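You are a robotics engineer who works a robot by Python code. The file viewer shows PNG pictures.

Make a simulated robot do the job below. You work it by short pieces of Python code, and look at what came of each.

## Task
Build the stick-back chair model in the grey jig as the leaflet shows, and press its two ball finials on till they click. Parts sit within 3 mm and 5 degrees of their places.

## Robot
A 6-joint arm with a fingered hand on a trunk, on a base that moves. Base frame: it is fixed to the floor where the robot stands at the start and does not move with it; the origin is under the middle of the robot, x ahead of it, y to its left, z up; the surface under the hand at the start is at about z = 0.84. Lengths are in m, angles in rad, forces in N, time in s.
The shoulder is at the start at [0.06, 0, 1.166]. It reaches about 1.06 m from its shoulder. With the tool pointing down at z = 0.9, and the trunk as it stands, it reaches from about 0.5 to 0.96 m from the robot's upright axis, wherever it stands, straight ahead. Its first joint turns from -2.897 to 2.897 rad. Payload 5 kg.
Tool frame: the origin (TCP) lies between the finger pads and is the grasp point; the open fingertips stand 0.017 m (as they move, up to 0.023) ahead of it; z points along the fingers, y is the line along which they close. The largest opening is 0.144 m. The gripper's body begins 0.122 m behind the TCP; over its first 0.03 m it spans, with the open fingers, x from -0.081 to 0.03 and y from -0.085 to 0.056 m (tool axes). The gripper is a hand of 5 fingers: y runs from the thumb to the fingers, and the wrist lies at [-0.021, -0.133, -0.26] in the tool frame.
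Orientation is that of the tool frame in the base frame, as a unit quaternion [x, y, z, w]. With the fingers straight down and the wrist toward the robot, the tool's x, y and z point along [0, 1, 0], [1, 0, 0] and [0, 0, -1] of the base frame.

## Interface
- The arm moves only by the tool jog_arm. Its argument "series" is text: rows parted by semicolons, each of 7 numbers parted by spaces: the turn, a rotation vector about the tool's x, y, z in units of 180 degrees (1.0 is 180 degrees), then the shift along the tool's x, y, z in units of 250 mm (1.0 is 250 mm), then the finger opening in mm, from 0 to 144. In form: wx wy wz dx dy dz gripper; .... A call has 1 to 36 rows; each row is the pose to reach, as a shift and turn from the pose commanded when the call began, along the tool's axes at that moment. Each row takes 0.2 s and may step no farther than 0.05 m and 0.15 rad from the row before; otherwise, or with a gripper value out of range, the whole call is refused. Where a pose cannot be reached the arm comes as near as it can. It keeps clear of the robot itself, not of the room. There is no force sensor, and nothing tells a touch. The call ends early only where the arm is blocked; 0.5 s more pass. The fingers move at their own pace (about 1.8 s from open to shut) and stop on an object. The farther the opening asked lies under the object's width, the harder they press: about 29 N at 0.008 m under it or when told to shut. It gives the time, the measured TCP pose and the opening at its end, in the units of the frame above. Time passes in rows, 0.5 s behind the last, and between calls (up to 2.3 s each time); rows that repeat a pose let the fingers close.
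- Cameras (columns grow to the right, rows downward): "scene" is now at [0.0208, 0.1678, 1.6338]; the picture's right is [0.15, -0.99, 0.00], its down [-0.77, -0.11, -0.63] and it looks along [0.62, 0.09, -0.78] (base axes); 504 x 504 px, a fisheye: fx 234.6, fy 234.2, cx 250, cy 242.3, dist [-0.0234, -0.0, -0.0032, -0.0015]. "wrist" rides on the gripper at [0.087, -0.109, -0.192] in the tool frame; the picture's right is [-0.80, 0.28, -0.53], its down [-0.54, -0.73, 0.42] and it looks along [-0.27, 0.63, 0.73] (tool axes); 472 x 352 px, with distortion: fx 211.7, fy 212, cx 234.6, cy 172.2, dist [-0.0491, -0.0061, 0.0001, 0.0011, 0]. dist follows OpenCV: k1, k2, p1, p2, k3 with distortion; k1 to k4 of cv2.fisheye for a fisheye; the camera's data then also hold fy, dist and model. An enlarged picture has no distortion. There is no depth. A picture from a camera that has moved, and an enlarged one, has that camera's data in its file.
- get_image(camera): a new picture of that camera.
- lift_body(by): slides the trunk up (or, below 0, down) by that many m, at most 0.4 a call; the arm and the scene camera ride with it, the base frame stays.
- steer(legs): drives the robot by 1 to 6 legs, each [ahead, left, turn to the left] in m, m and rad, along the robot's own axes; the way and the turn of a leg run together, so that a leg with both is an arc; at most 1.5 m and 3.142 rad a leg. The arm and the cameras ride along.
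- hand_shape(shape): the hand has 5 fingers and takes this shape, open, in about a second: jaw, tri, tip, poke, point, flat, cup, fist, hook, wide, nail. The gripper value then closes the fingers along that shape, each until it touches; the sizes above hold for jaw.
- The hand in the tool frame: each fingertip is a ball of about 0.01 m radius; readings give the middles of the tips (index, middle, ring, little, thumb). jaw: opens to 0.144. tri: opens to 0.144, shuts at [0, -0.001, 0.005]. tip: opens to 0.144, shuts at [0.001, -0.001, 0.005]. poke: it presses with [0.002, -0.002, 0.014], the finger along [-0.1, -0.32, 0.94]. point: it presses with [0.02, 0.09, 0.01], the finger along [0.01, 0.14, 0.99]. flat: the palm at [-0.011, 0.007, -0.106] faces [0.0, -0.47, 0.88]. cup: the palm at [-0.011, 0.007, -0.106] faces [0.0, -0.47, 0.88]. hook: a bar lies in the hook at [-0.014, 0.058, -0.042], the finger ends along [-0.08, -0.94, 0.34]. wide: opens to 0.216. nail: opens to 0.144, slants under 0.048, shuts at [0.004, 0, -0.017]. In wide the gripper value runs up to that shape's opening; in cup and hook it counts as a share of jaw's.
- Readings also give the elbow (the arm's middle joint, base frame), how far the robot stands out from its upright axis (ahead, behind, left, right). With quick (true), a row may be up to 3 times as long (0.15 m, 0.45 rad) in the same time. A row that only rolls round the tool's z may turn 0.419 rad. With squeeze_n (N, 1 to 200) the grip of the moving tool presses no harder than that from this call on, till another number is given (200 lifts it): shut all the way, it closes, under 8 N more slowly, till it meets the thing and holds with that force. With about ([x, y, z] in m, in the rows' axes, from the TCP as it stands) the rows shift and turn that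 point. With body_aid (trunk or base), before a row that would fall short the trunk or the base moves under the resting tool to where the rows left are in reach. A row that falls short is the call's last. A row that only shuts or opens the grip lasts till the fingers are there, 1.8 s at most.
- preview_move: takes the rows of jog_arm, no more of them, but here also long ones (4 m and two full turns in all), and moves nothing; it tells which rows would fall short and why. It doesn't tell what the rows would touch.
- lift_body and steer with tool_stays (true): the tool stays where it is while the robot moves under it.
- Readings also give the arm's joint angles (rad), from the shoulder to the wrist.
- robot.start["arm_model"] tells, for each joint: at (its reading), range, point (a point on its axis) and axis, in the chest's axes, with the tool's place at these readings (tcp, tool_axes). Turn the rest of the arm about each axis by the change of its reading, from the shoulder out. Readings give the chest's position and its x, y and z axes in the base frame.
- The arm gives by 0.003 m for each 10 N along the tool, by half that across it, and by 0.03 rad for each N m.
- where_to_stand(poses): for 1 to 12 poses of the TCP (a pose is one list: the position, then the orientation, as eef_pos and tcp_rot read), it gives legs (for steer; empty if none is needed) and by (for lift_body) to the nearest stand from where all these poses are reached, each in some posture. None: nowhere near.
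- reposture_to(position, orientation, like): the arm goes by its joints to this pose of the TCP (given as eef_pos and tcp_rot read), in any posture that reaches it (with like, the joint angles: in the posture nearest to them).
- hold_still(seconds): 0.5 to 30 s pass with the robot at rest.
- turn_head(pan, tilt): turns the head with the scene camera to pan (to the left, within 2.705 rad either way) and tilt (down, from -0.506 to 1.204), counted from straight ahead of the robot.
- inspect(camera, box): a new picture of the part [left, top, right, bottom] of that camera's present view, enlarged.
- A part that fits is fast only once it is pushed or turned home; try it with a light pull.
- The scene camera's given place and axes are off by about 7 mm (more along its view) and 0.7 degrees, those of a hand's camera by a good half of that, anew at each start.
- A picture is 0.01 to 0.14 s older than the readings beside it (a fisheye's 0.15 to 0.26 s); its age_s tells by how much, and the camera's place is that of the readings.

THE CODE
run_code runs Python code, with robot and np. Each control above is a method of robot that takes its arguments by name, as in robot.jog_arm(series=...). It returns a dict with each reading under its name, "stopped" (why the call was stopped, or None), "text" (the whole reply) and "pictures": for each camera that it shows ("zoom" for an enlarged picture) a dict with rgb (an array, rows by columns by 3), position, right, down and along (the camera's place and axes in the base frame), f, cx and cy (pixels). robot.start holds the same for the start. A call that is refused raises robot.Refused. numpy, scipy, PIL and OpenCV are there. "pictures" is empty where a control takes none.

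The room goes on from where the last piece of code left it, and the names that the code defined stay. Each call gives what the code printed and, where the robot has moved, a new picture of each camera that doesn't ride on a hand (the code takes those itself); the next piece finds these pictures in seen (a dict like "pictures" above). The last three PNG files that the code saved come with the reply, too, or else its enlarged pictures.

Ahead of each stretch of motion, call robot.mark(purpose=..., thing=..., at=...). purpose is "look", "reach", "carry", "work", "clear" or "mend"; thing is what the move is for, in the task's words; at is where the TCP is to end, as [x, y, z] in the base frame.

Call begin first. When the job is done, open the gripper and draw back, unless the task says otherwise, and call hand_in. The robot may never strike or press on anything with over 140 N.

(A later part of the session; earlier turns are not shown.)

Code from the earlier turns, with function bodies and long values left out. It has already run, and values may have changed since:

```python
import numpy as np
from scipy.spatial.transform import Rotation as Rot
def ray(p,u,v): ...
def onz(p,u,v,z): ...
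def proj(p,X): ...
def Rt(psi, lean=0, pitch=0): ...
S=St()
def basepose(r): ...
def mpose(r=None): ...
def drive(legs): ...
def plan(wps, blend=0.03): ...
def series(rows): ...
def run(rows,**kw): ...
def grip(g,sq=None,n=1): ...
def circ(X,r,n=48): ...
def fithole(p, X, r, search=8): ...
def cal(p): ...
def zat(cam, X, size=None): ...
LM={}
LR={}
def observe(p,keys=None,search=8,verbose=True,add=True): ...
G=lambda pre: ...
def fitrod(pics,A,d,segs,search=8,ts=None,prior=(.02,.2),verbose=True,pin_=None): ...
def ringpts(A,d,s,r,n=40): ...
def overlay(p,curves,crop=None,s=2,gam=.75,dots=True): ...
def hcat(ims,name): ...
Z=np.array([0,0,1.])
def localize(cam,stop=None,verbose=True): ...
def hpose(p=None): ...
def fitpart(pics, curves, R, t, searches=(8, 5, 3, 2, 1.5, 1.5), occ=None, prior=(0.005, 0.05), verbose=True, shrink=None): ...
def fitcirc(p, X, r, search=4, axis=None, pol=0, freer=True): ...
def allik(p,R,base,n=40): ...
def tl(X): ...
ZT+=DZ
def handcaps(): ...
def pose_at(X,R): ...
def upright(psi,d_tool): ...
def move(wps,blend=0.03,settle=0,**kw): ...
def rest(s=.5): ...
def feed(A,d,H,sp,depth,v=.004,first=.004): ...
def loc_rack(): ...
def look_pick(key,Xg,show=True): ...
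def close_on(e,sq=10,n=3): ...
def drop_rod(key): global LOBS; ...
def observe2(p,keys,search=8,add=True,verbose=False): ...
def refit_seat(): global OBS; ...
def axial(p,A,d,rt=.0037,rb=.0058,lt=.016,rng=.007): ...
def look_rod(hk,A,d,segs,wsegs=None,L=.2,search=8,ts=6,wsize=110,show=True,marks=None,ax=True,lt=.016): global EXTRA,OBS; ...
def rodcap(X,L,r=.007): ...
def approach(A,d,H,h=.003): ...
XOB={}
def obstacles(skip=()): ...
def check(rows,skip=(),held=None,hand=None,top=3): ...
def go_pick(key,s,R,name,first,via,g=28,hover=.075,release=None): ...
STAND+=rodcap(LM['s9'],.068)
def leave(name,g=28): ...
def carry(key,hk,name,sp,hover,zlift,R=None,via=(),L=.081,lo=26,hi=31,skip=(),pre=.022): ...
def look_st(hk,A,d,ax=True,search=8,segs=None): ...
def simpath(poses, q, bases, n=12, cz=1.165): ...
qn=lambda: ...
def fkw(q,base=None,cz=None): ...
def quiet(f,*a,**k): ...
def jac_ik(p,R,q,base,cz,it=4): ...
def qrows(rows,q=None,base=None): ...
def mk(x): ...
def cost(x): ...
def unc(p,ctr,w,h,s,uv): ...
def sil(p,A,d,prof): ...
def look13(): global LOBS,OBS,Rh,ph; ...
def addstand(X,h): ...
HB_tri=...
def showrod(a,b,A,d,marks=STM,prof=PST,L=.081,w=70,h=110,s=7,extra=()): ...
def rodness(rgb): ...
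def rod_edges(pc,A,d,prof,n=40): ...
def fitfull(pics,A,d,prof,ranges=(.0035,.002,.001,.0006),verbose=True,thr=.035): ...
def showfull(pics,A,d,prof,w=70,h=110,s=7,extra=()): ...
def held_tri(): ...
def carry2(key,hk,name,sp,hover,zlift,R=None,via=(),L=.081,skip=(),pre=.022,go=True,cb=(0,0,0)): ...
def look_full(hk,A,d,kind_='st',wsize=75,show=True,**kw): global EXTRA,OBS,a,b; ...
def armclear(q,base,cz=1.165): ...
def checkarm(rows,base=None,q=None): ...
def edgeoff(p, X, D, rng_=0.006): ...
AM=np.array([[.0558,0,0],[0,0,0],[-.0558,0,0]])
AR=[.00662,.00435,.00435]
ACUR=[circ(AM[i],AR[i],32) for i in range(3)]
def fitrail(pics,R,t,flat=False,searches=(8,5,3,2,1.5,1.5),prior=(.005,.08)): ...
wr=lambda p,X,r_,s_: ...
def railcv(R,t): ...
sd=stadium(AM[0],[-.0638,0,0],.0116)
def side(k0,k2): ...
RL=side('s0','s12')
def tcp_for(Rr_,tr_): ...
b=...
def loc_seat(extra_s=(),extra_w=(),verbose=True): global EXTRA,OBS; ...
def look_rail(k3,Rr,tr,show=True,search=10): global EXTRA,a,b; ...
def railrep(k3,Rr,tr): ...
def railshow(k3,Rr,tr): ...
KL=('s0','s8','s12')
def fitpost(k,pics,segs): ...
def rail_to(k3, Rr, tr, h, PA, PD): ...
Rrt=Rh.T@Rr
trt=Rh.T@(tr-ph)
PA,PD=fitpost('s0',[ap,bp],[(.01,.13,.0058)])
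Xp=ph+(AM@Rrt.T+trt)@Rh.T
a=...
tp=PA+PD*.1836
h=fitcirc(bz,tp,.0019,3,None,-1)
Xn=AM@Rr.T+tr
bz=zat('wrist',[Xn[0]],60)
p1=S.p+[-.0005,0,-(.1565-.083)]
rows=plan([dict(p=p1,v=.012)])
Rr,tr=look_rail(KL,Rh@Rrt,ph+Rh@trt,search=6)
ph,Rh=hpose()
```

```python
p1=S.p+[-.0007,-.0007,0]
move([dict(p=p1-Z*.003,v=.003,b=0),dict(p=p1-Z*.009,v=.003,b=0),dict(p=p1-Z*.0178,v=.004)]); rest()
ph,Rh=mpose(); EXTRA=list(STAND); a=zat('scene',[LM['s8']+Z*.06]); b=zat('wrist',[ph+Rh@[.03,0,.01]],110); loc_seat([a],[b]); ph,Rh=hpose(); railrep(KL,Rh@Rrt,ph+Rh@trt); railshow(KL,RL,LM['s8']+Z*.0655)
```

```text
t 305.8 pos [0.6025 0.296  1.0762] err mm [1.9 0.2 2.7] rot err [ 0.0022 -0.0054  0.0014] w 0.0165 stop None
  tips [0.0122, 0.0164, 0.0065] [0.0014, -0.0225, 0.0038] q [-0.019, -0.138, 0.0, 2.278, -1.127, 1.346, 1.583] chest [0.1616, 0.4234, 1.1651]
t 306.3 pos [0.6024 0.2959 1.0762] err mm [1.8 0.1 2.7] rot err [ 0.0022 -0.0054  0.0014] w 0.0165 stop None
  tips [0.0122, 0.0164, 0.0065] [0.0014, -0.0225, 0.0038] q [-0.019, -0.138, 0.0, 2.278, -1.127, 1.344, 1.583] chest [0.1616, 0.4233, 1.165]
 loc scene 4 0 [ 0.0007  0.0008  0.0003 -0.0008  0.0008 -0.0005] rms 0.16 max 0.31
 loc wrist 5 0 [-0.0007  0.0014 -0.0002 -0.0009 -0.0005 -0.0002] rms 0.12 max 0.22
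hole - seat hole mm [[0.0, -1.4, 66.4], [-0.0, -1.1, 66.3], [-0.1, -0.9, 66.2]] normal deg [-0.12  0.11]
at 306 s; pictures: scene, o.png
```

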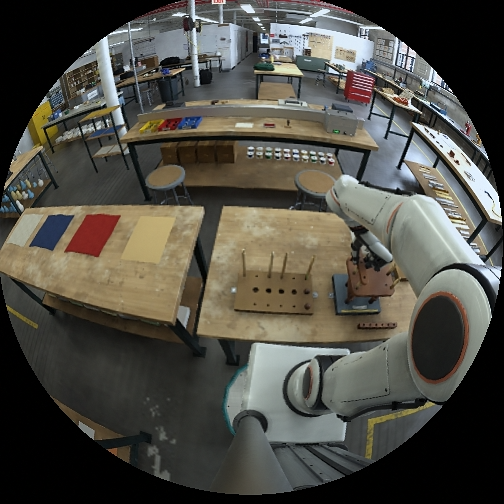

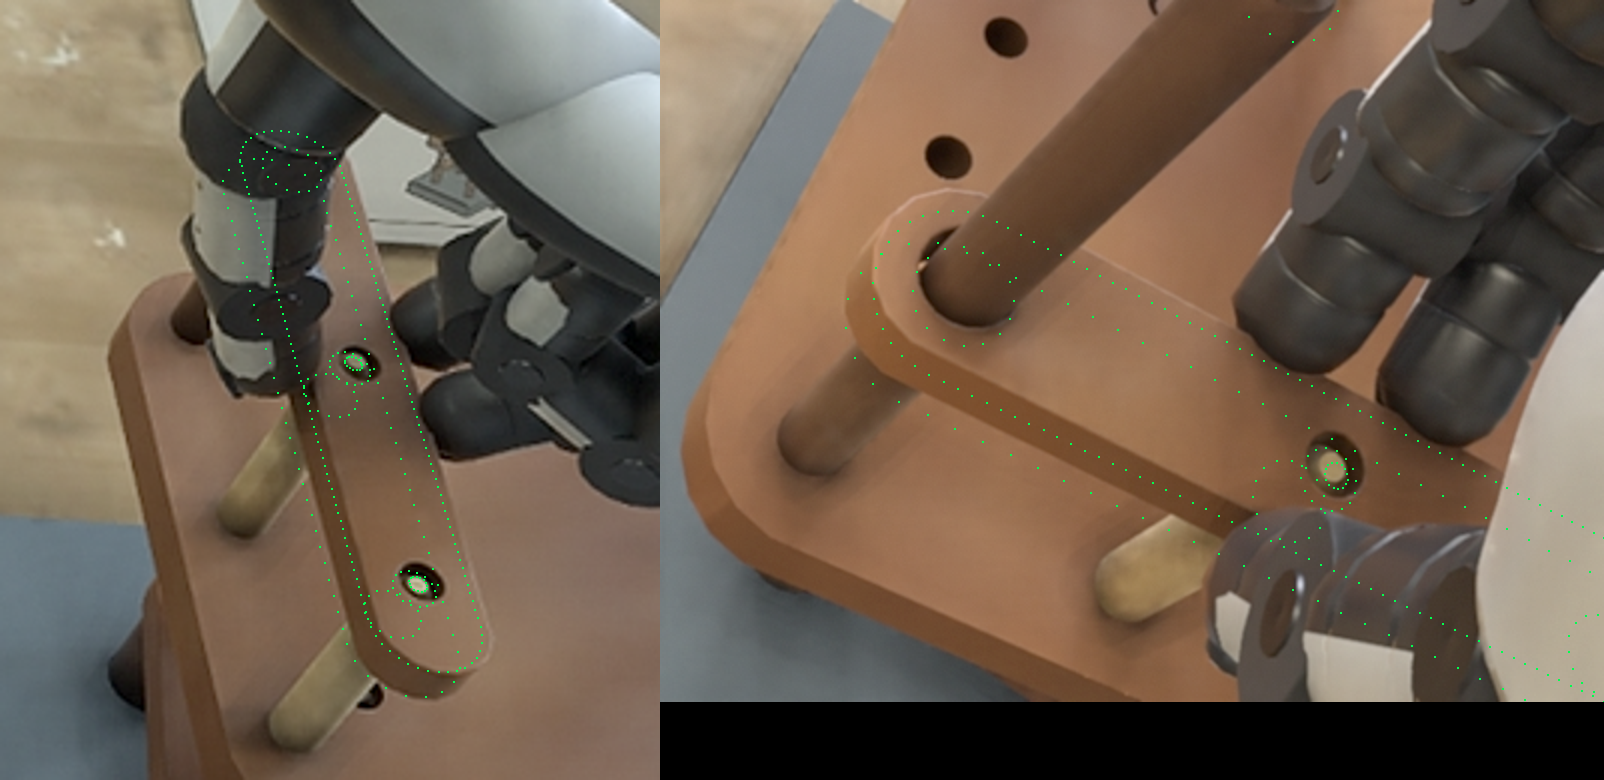

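```python
Rr,tr=look_rail(KL,Rh@Rrt,ph+Rh@trt,search=5); railrep(KL,Rr,tr)
EXTRA=[(LM['s0'],LM['s0']+Z*.184,.007)]
R2,t2=fitpart([a,b],ACUR+[sd],Rr,tr,searches=(4,3,2,1.5,1.5),prior=(.002,.03),occ=handcaps()+EXTRA); railrep(KL,R2,t2); railshow(KL,R2,t2)
bp=zat('wrist',[LM['s0']+Z*.11],130); A_,d_,ms=fitrod([bp],LM['s0'],Z,[(.005,.04,.0058),(.08,.14,.0058)],search=8,ts=8,prior=(.001,.03))
bt=zat('wrist',[LM['s0']+Z*.17],80); hcat([overlay(bt,[ringpts(PA,PD,.149,.0058,40),ringpts(PA,PD,.1853,.0019,20)],None,2,gam=.5)],'p.png')
```

```text
loc scene 4 0 [ 0.0009  0.001   0.0004 -0.0002  0.0009  0.0002] rms 0.09 max 0.12
 loc wrist 4 0 [-0.0008  0.0013  0.     -0.0013 -0.0003  0.0002] rms 0.13 max 0.19
holes [('s', 1), ('s', 2), ('w', 1)] res px [ 0.02 -0.01  0.    0.   -0.    0.01]
hole - seat hole mm [[0.8, -2.3, 66.5], [0.8, -1.4, 67.2], [0.7, -0.5, 67.9]] normal deg [0.73 0.1 ]
part inliers [('s', 162, 0.78), ('w', 109, 0.71)]
hole - seat hole mm [[0.9, -2.4, 66.4], [0.9, -1.5, 67.1], [0.8, -0.7, 67.7]] normal deg [0.67 0.25]
rod [0.6571 0.3049 1.0024] tilt deg [ 0.4 -0.1] res mm [-0.  0.] [w dD-0.2 in0.82 off0.2,4.5]
at 306 s; pictures: o.png, p.png
```

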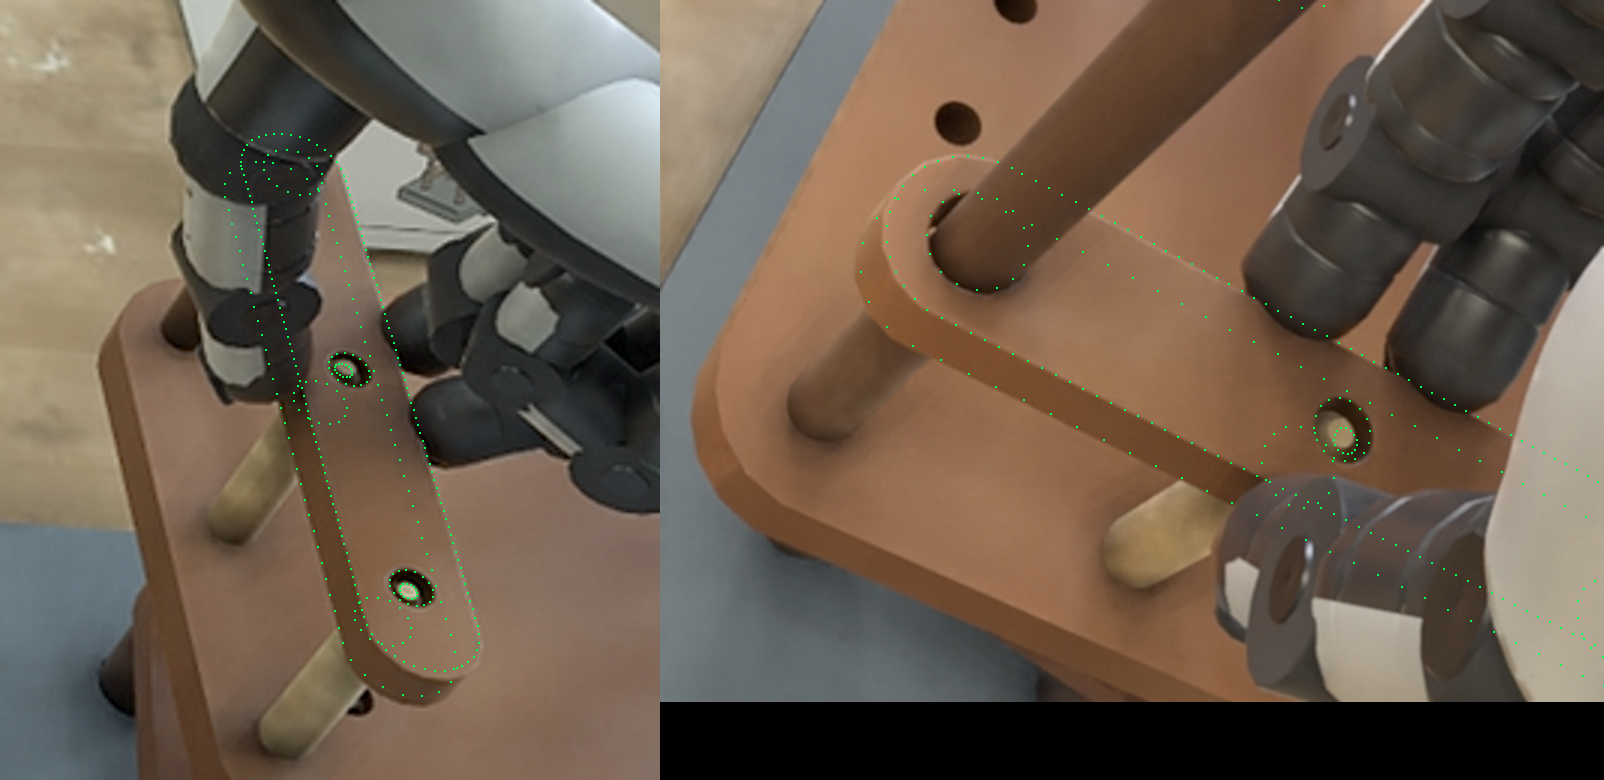

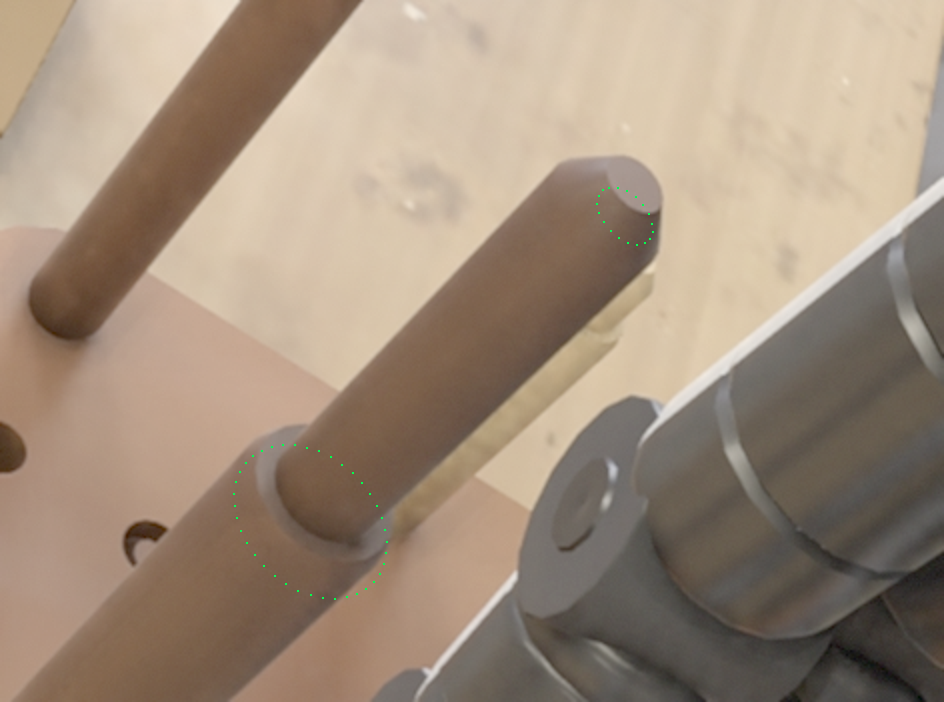

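```python
Rr,tr=R2,t2; ph,Rh=hpose(); Rrt=Rh.T@Rr; trt=Rh.T@(tr-ph)
Q=Rot.from_euler('z',.9,degrees=True).as_matrix()
move([dict(p=S.p+[-.0007,.0014,-.0016],R=Q@S.R,v=.0012)]); rest()
ph,Rh=mpose(); Rr,tr=look_rail(KL,Rh@Rrt,ph+Rh@trt,search=4)
EXTRA=[(LM['s0'],LM['s0']+Z*.184,.007)]
R2,t2=fitpart([a,b],ACUR+[sd],Rr,tr,searches=(4,3,2,1.5,1.5),prior=(.002,.03),occ=handcaps()+EXTRA); railrep(KL,R2,t2); railshow(KL,R2,t2)
bt=zat('wrist',[LM['s0']+Z*.17],80); hcat([overlay(bt,[ringpts(PA,PD,.149,.0058,40),ringpts(PA,PD,.1853,.0019,20)],None,2,gam=.5)],'p.png')
```

```text
t 307.7 pos [0.6018 0.2993 1.0748] err mm [1.9 2.1 2.9] rot err [-0.0018 -0.0014 -0.0044] w 0.018 stop None
  tips [0.0122, 0.0164, 0.0065] [0.0002, -0.0214, 0.0034] q [-0.026, -0.14, 0.0, 2.283, -1.129, 1.346, 1.583] chest [0.1616, 0.4234, 1.165]
t 308.2 pos [0.6018 0.2993 1.0748] err mm [1.9 2.1 2.9] rot err [-0.0018 -0.0014 -0.0044] w 0.018 stop None
  tips [0.0122, 0.0164, 0.0065] [0.0002, -0.0214, 0.0034] q [-0.026, -0.14, 0.0, 2.283, -1.129, 1.346, 1.583] chest [0.1615, 0.4234, 1.165]
 loc scene 4 0 [0.0017 0.0019 0.0009 0.0013 0.0013 0.0019] rms 0.26 max 0.4
 loc wrist 4 0 [-0.0001  0.0004  0.001  -0.0017  0.0004  0.0006] rms 0.29 max 0.6
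holes [('s', 1), ('s', 2), ('w', 1)] res px [ 0.89 -0.24  0.    0.   -0.2   0.36]
part inliers [('s', 160, 0.6), ('w', 115, 0.55)]
hole - seat hole mm [[-0.1, -1.2, 66.3], [-0.2, -0.5, 66.0], [-0.3, 0.1, 65.6]] normal deg [-0.34  1.7 ]
at 308 s; pictures: scene, o.png, p.png
```

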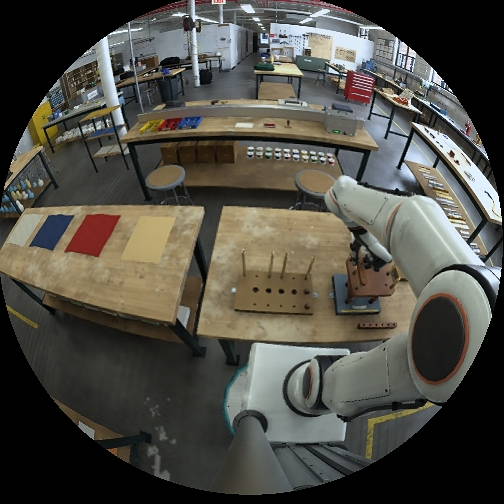

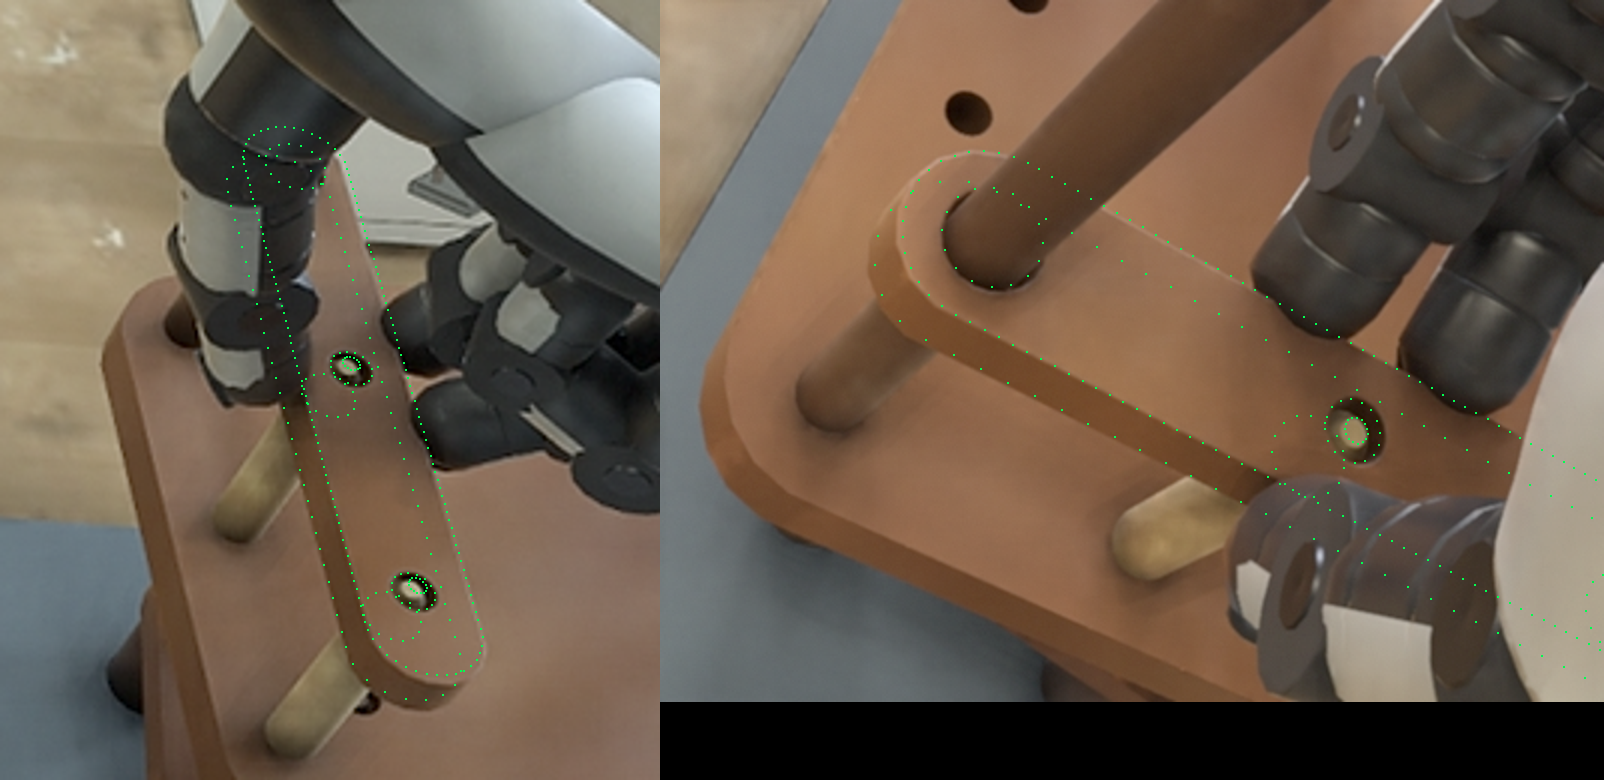

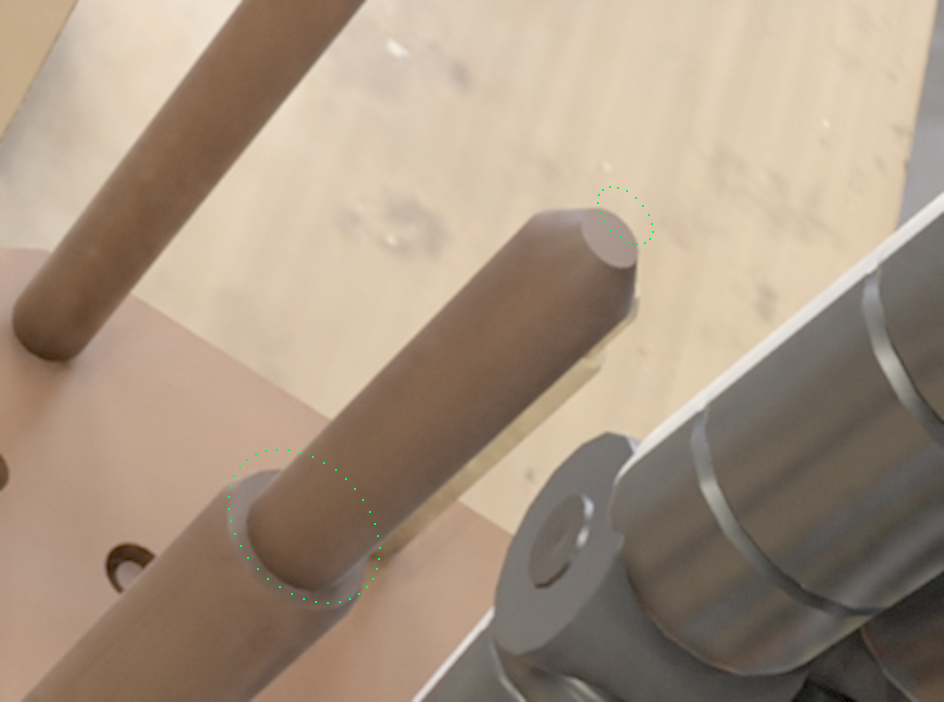

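```python
robot.mark(purpose='clear',thing='first arm rail',at=[.56,.33,1.26]); grip(38,n=1)
rows=plan([dict(p=S.p+[-.002,0,.03],v=.015,b=.012),dict(p=[.57,.32,1.26],R=Rt(-70))]); c=check(rows[2:]); checkarm(rows)
if c>.005: run(rows); rest()
XOB['railL']=(LM['s0']+Z*.06,LM['s12']+Z*.06-RL[:,0]*.008,.0125)
EXTRA=list(STAND)+[XOB['railL']]
a=zat('scene',[LM['s8']+Z*.08]); b=zat('wrist',[LM['s8']+Z*.06],120); loc_seat([a],[b])
cv=railcv(RL,LM['s8']+Z*.0655)+[ringpts(LM[k],Z,s,r_,16) for k in('s8','s9','s12','s13') for s,r_ in [(.0675,.0018)]]+[ringpts(LM[k],Z,s,r_,16) for k in('s0','s5') for s,r_ in [(.149,.0058),(.185,.0018)]]+[circ(LM[k],LR[k],16) for k in ('s1','s2','s3','s4','s6','s7','s10','s11')]
hcat([overlay(a,cv,None,2),overlay(b,cv,None,2)],'o.png')
p=dict(robot.start['pictures']['scene']); p.update(cam='scene',stop=-1)
def floorview(p,name):
    g=[[x,y,0] for x in np.arange(-.4,1.21,.1) for y in np.arange(-1.2,.01,.1)]; g=[X for X in g if (np.array(X)-p['position'])@p['along']>.02]
    cv=[g]+[circ(np.array([x,y,0]),.319,60) for x,y in [(.25,-.62)]]
    return overlay(p,cv,None,2)
hcat([floorview(p,'')],'p.png')
```

```text
t 309.7 pos [0.6    0.2991 1.0722] err mm [0.1 1.9 0.3] rot err [-0.0019  0.0026 -0.0044] w 0.0391 stop None
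  tips [0.0125, 0.029, 0.006] [-0.0003, -0.0316, 0.0045] q [-0.026, -0.134, 0.0, 2.286, -1.129, 1.34, 1.587] chest [0.1618, 0.4233, 1.1649]
clearance mm (row,part): [('stLMt', 17, 0, 0), ('stLM', 25, 0, 0), ('stLFt', 36, 0, 6)] rows 6
arm clearance (0.077, 'postLt', 4, 0) ik err 0.0 max step 0.17 j4 2.09 2.29 min|j6| 1.34 end [-0.04 -0.48  0.    2.09 -1.12  1.63  0.87]
t 311.8 pos [0.5695 0.3218 1.2599] err mm [-0.5  1.8 -0.1] rot err [ 0.0003 -0.002  -0.0013] w 0.0393 stop None
  tips [0.0125, 0.029, 0.006] [-0.0003, -0.0316, 0.0045] q [-0.038, -0.482, 0.0, 2.091, -1.112, 1.621, 0.869] chest [0.1614, 0.4233, 1.1649]
t 312.3 pos [0.5697 0.3217 1.2596] err mm [-0.3  1.7 -0.4] rot err [ 0.0003 -0.002  -0.0033] w 0.0393 stop None
  tips [0.0125, 0.029, 0.006] [-0.0003, -0.0316, 0.0045] q [-0.038, -0.48, 0.0, 2.091, -1.112, 1.62, 0.869] chest [0.1614, 0.4233, 1.1649]
 loc scene 15 0 [0.0011 0.001  0.0001 0.0003 0.0009 0.001 ] rms 0.08 max 0.17
 loc wrist 5 0 [-0.0007  0.0019 -0.0003 -0.002  -0.0009 -0.0008] rms 0.09 max 0.14
at 312 s; pictures: scene, o.png, p.png
```

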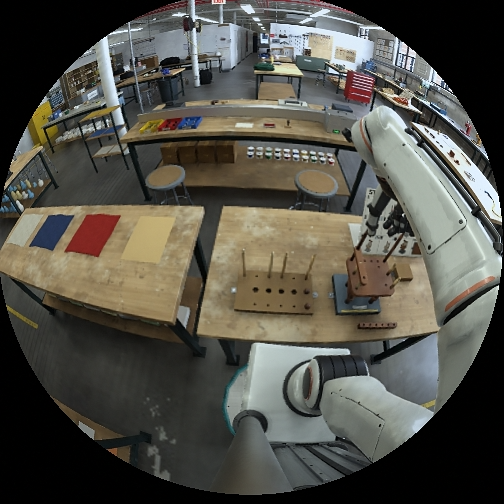

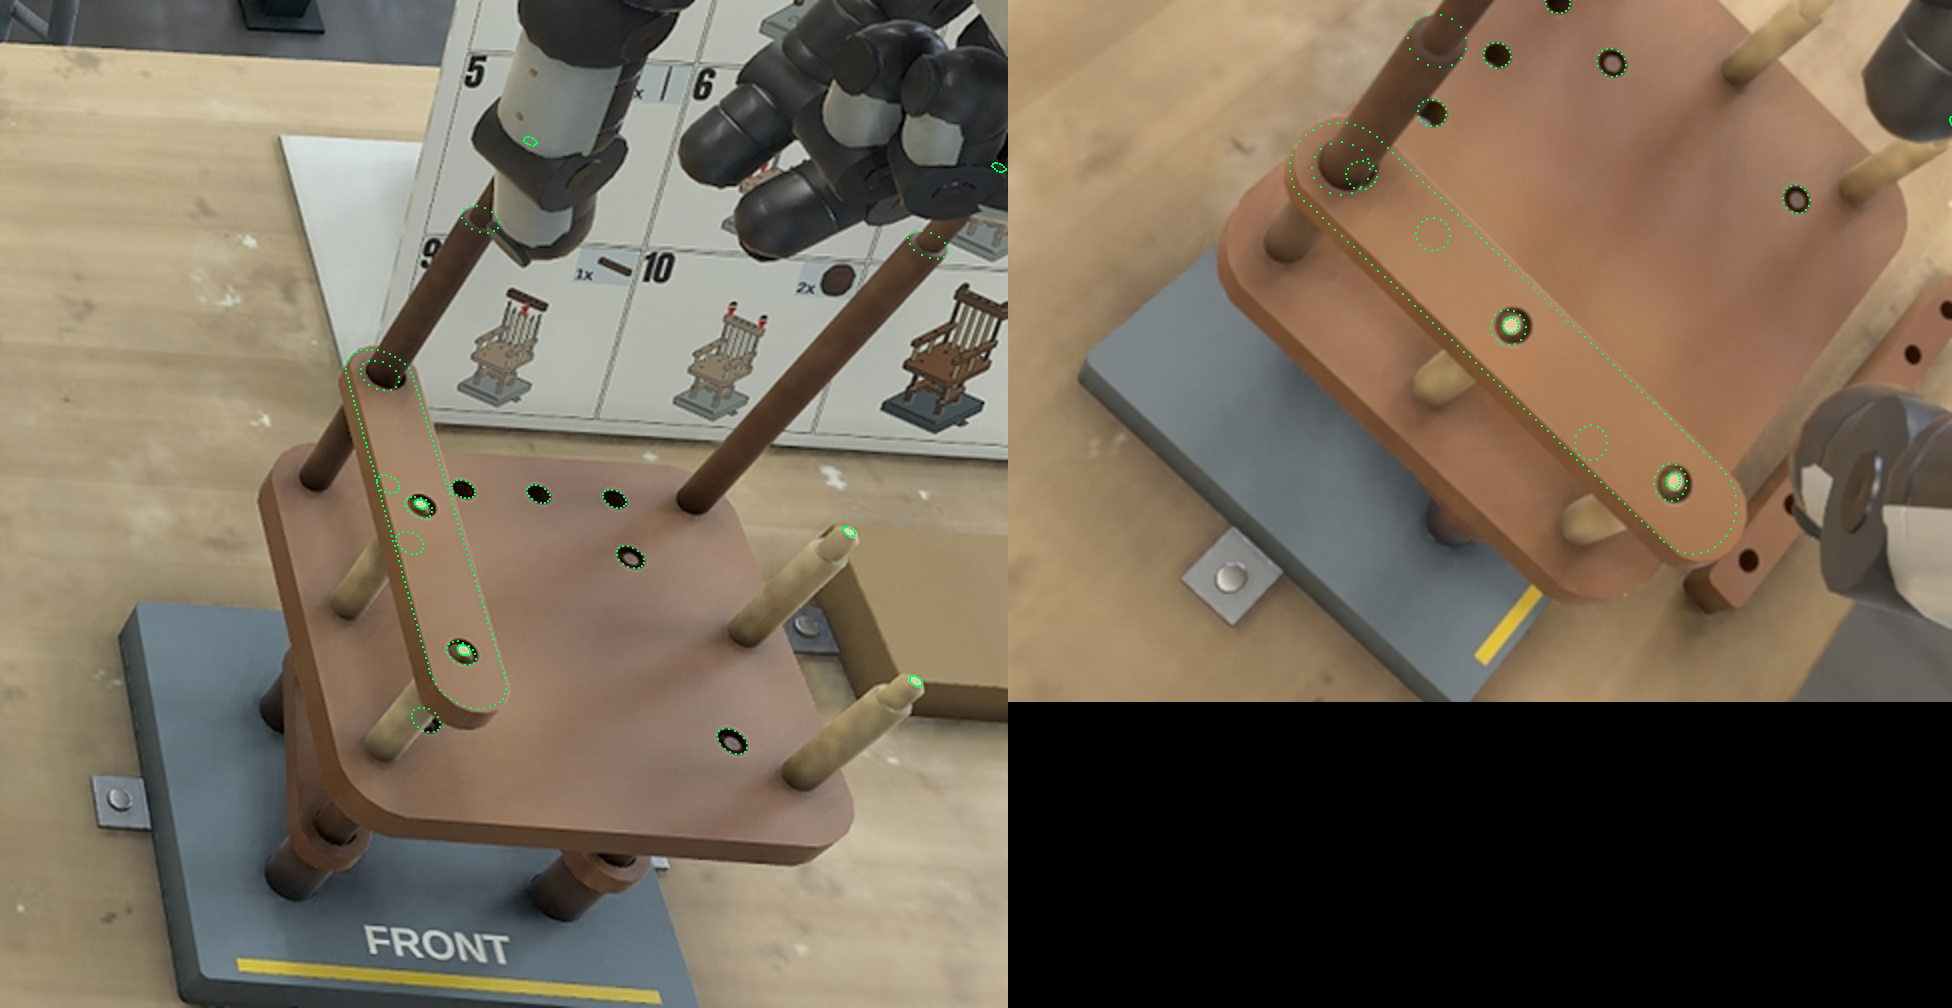

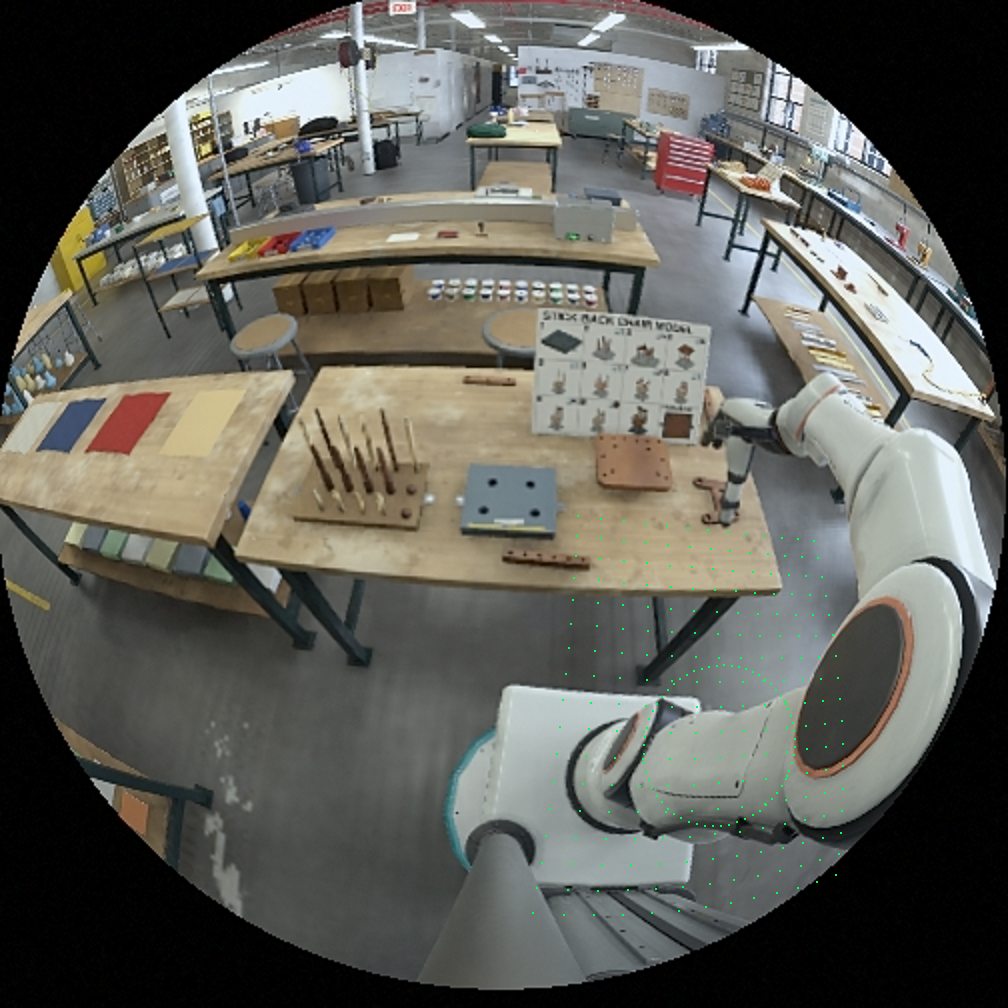

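```python
print('leg foot',[onz(cal(p),*uv,0).round(3) for uv in [(325,341),(320,339),(329,342)]],'table corner',onz(cal(p),390,294,ZT).round(3))
w=robot.get_image(camera='wrist')['pictures']['wrist']; w.update(cam='wrist',stop=S.last['time'])
def fl(p,s=2):
    pc=cal(p); f=lambda P:[X for X in P if (np.array(X)-pc['position'])@pc['along']>.45*np.linalg.norm(np.array(X)-pc['position'])]
    cv=[f(circ(np.array([x,y,0]),.319,80)) for x,y in [(.25,-.66),(0,-.6),(0,0)]]+[f([[x,y,0] for x in np.arange(-1,1.21,.5) for y in np.arange(-2,.01,.05)])]
    return overlay(p,[c for c in cv if len(c)],None,s)
hcat([fl(w,3)],'o.png')
s_=robot.get_image(camera='scene')['pictures']['scene']; s_.update(cam='scene',stop=S.last['time']); hcat([fl(s_,2)],'p.png')
```

```text
leg foot [array([ 0.491, -0.315,  0.   ]), array([ 0.504, -0.276,  0.   ]), array([ 0.484, -0.346,  0.   ])] table corner [ 0.46  -0.371  0.842]
at 312 s; pictures: o.png, p.png
```

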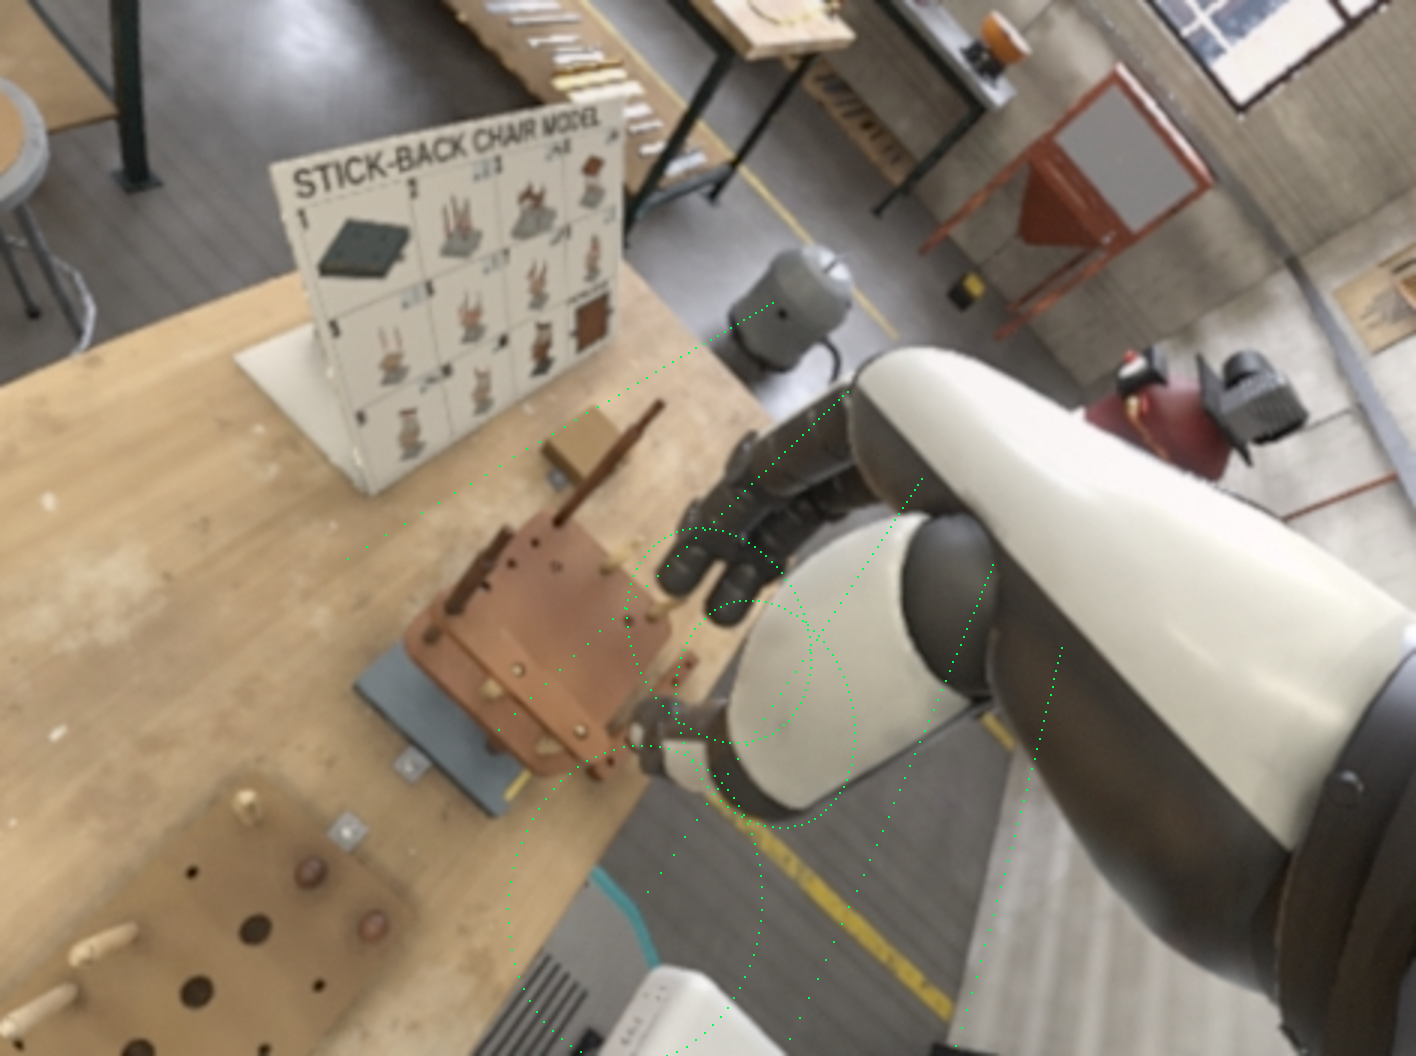

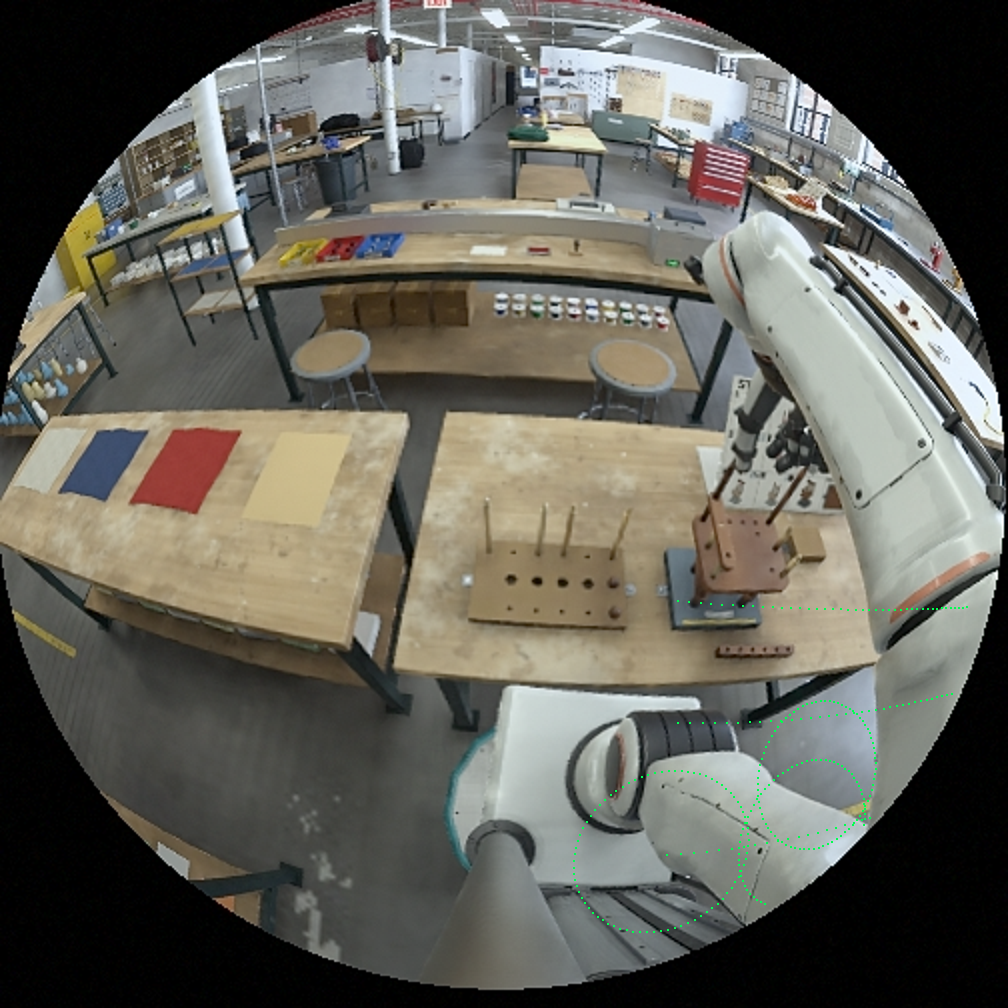

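```python
for base in [(.25,-.66,0),(.22,-.62,0),(.3,-.7,0)]:
    print(base,[np.round(q,2).tolist() for q in allik(np.array([1.01,-.273,.857]),Rt(87),base,16)])
def goto(pts):
    b_,h_=basepose(S.last); legs=[]
    for P in pts:
        dv=Rot.from_euler('z',-h_).as_matrix()@np.r_[np.array(P)-b_,0]; legs.append([float(dv[0]),float(dv[1]),0]); b_=np.array(P)
    r=drive(legs); rest(); return r
robot.mark(purpose='reach',thing='second arm rail',at=[1.01,-.273,.857])
r=goto([(.09,-.42),(.26,-.67)]); print(r['stopped'],r['robot x, y, heading'],basepose(S.last))
```

```text
(0.25, -0.66, 0) [[-0.34, 1.37, 0.0, 0.5, 0.31, 1.3, -1.8], [-0.34, 1.37, 0.0, 0.5, -2.11, -1.3, 2.07]]
(0.22, -0.62, 0) []
(0.3, -0.7, 0) [[-0.42, 1.18, 0.0, 0.86, 0.44, 1.09, -1.8], [-0.42, 1.18, 0.0, 0.86, -2.11, -1.09, 1.93]]
t 318.5 pos [ 0.6584 -0.7731  1.259 ] err mm [-1.2 -1.4 -1. ] rot err [ 0.0026 -0.0036 -0.0008] w 0.0393 stop None
  tips [0.0125, 0.029, 0.006] [-0.0003, -0.0316, 0.0045] q [-0.038, -0.482, 0.0, 2.093, -1.11, 1.621, 0.871] chest [0.2521, -0.664, 1.1658]
t 319.0 pos [ 0.6588 -0.7736  1.2588] err mm [-0.8 -1.9 -1.2] rot err [ 0.0003 -0.002  -0.0008] w 0.0393 stop None
  tips [0.0125, 0.029, 0.006] [-0.0003, -0.0316, 0.0045] q [-0.038, -0.482, 0.0, 2.093, -1.112, 1.621, 0.871] chest [0.2525, -0.6644, 1.1658]
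None [0.2511, -0.6609, -0.003] (array([ 0.2525, -0.6644]), np.float64(-0.0016999983623361729))
at 319 s; pictures: scene
```

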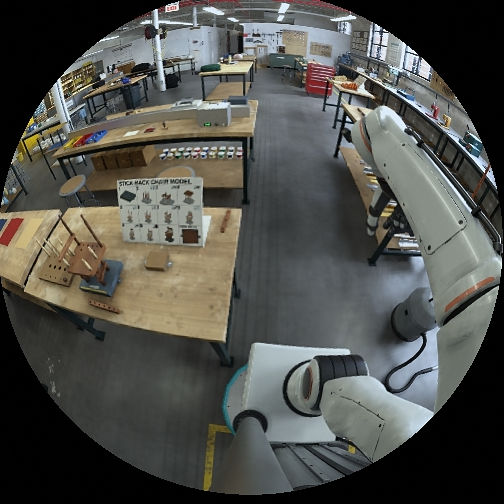

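```python
EXTRA=list(STAND); a2=zat('scene',G('c')); observe(a2,[k for k in LM if k[0]=='c'],search=16); localize('scene')
B3=np.array([[.955,-.269,.8526],[1.010,-.273,.8526],[1.067,-.275,.8526]]); a=zat('scene',B3)
Pp=[]
for X,r_ in zip(B3,AR):
    h=fithole(cal(a),X,r_,16); print(h); Pp.append(onz(cal(a),*h['uv'],.8526))
Pp=np.array(Pp); print(Pp,np.linalg.norm(np.diff(Pp,axis=0),axis=1))
a3=zat('scene',[[.92,-.21,.96]],120)
hcat([overlay(a,[circ(X,r_,20) for X,r_ in zip(Pp,AR)],None,2),overlay(a3,[],None,2)],'o.png')
```

```text
scene 319.0 c0(2.3,0.3;8.5) c1(2.2,0.4;8.5) c2(2.2,0.4;8.5) c3(2.1,0.4;8.4) c4(2.1,0.4;8.4) c5(2.1,0.4;8.4)
 loc scene 6 0 [-0.0006 -0.0003 -0.0001  0.0003 -0.0014  0.0004] rms 0.04 max 0.07
{'uv': array([247.5965, 312.0699]), 'dr': np.float64(0.00011052253640260499), 'q': 0.29999998211860657, 'rms': 0.10911130136413474, 'd': array([3.1691, 0.3382])}
{'uv': array([264.6409, 262.3978]), 'dr': np.float64(3.931562689274582e-05), 'q': 0.29999998211860657, 'rms': 0.10876507831246052, 'd': array([ 0.8217, -0.6089])}
{'uv': array([280.5965, 215.7387]), 'dr': np.float64(8.64731623517154e-05), 'q': 0.29999998211860657, 'rms': 0.15639560799106522, 'd': array([0.3882, 0.4085])}
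[[ 0.955  -0.2716  0.8526]
 [ 1.0108 -0.2735  0.8526]
 [ 1.0666 -0.2754  0.8526]] [0.0558 0.0558]
at 319 s; pictures: none, as the robot has not moved
```

View o.png

```text
The path o.png is not an absolute path, it should start with `/`. Maybe you meant /o.png?
```

```python
import os; print(os.getcwd())
hcat([overlay(a,[circ(X,r_,20) for X,r_ in zip(Pp,AR)],None,2),overlay(a3,[],None,2)],'q.png')
```

```text
/workdir/runs/start0
at 319 s; pictures: none, as the robot has not moved
```

View /workdir/runs/start0/q.png

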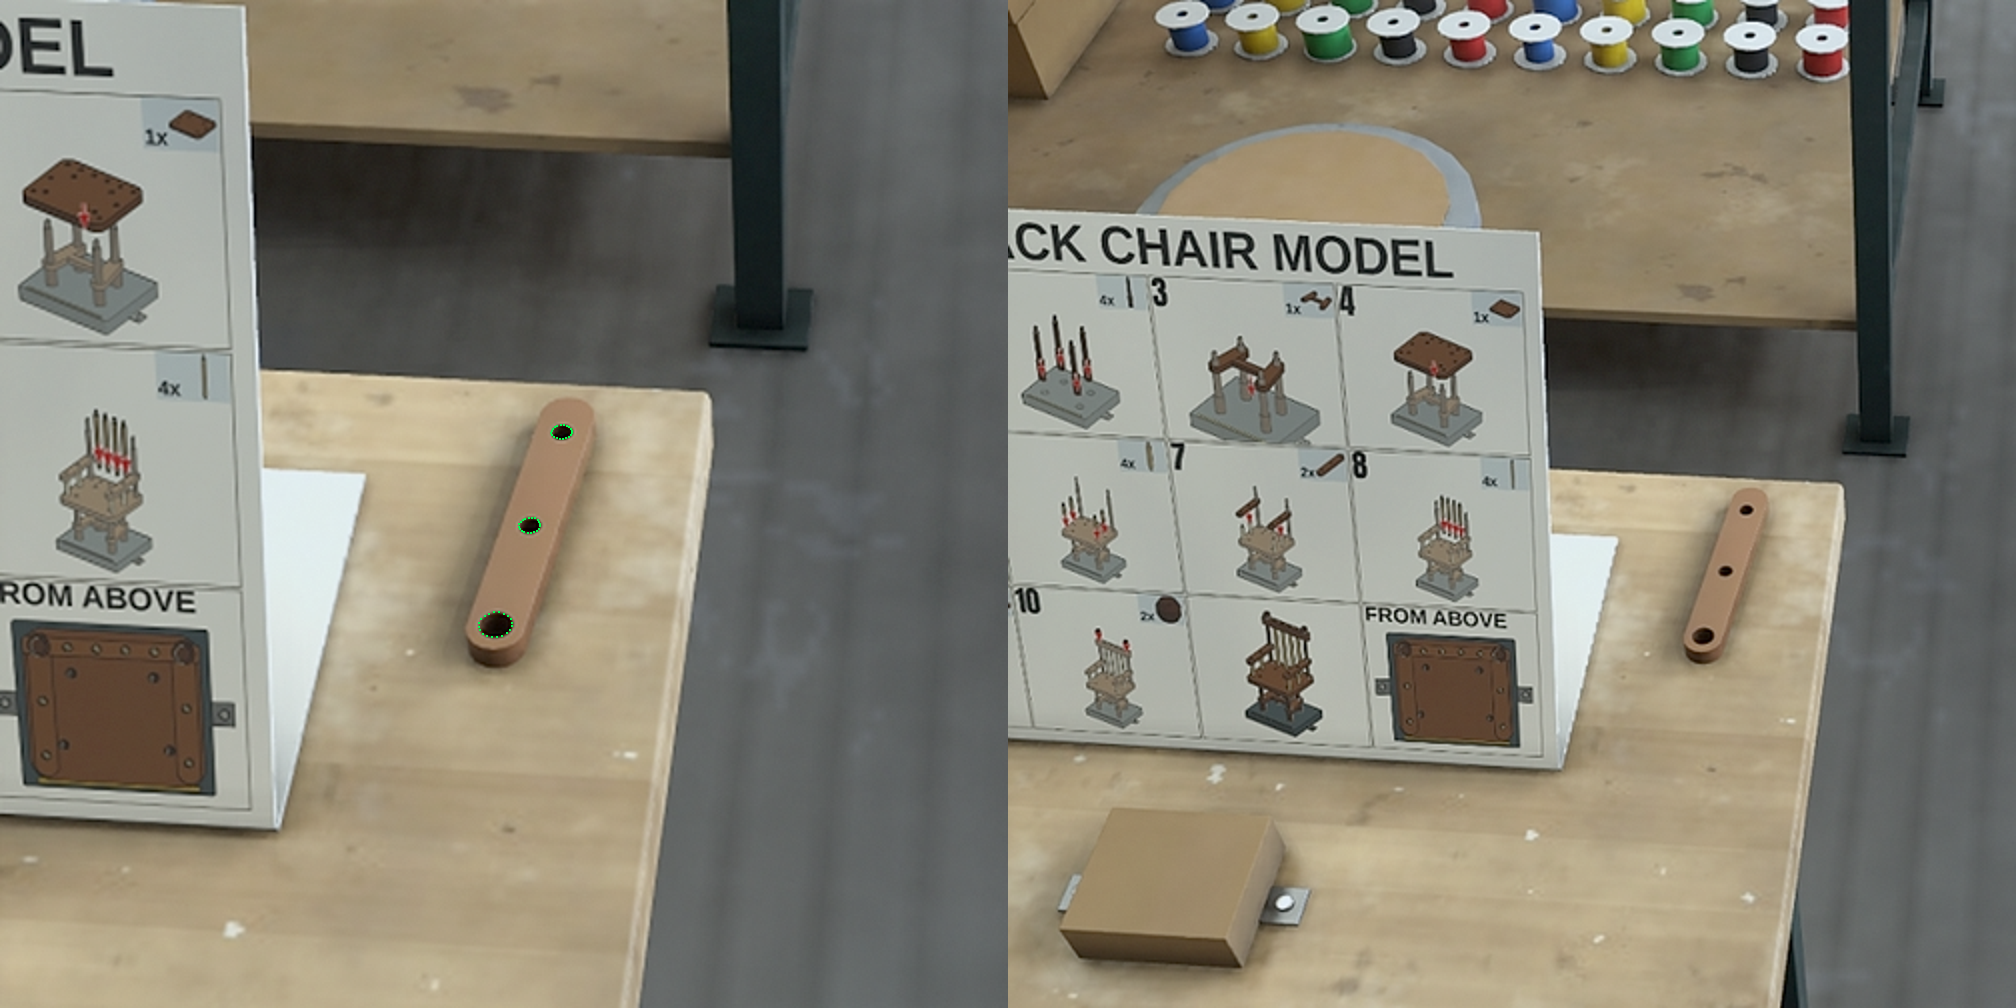

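```python
F0=onz(cal(a3),276,384,ZT+.002);F1=onz(cal(a3),305,268.5,ZT+.002); o_,r_=ray(cal(a3),265.5,116); n_=np.cross(F1-F0,Z); T1=o_+r_*((F0-o_)@n_)/(r_@n_); print(F0,F1,T1)
XOB['leafR']=(F0,T1,.002); lf=np.array([-.0733,.9973,0]); XOB['leafT']=(T1,T1+lf*.42,.002); XOB['leafL']=(F0+lf*.42,T1+lf*.42,.002)
for i in range(3): LM[f'a{i}']=Pp[i]; LR[f'a{i}']=AR[i]
u=Pp[0]-Pp[2]; u/=np.linalg.norm(u); psiA=np.degrees(np.arctan2(u[1],u[0]))-90; psiA=(psiA+180)%360-180; print(psiA)
RA=Rt(psiA); GA=np.array([0,-.0025,0]); tg=LM['a1']-RA@GA; tg[2]=.856
HB_open=[(np.array(c[0])+[0,.008*np.sign(c[0][1])*(c[0][2]>-.07 and i<9),0],np.array(c[1])+[0,.008*np.sign(c[1][1])*(c[1][2]>-.07 and i<9),0],c[2]) for i,c in enumerate(HB_tri)]
wp=[dict(p=[.80,-.58,1.17],R=Rt(0),b=.08),dict(p=[.99,-.34,1.0],R=Rt(75),b=.06),dict(p=tg+[0,-.006,.06],R=RA,b=.025),dict(p=tg+Z*.022,v=.02)]
rows=plan(wp); c=check(rows+[(tg,RA,40)],hand=HB_open); ca=checkarm(rows+[(tg,RA,40)]); txt=robot.preview_move(series=series(rows+[(tg,RA,40)]))['text']; print(txt[:220])
```

```text
[ 0.8496 -0.2099  0.8435] [ 1.0386 -0.1965  0.8435] [ 0.998  -0.1994  1.1038]
88.02266670939855
clearance mm (row,part): [('leafR', 35, 22, 14), ('leafT', 49, 22, 14), ('leafL', 429, 25, 4)] rows 27
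arm clearance (0.106, 'leafR', 3, 25) ik err 0.0 max step 0.23 j4 0.44 2.16 min|j6| 0.59 end [-0.35  1.4   0.    0.44  0.29  1.33 -1.8 ]
every row is in reach
fingertips at the last pose, as now bent (base frame): [[1.001, -0.243, 0.852], [1.026, -0.244, 0.853], [1.047, -0.284, 0.937], [1.063, -0.286, 0.946], [1.012, -0.303, 0.854]]
at 319 s; pictures: scene
```

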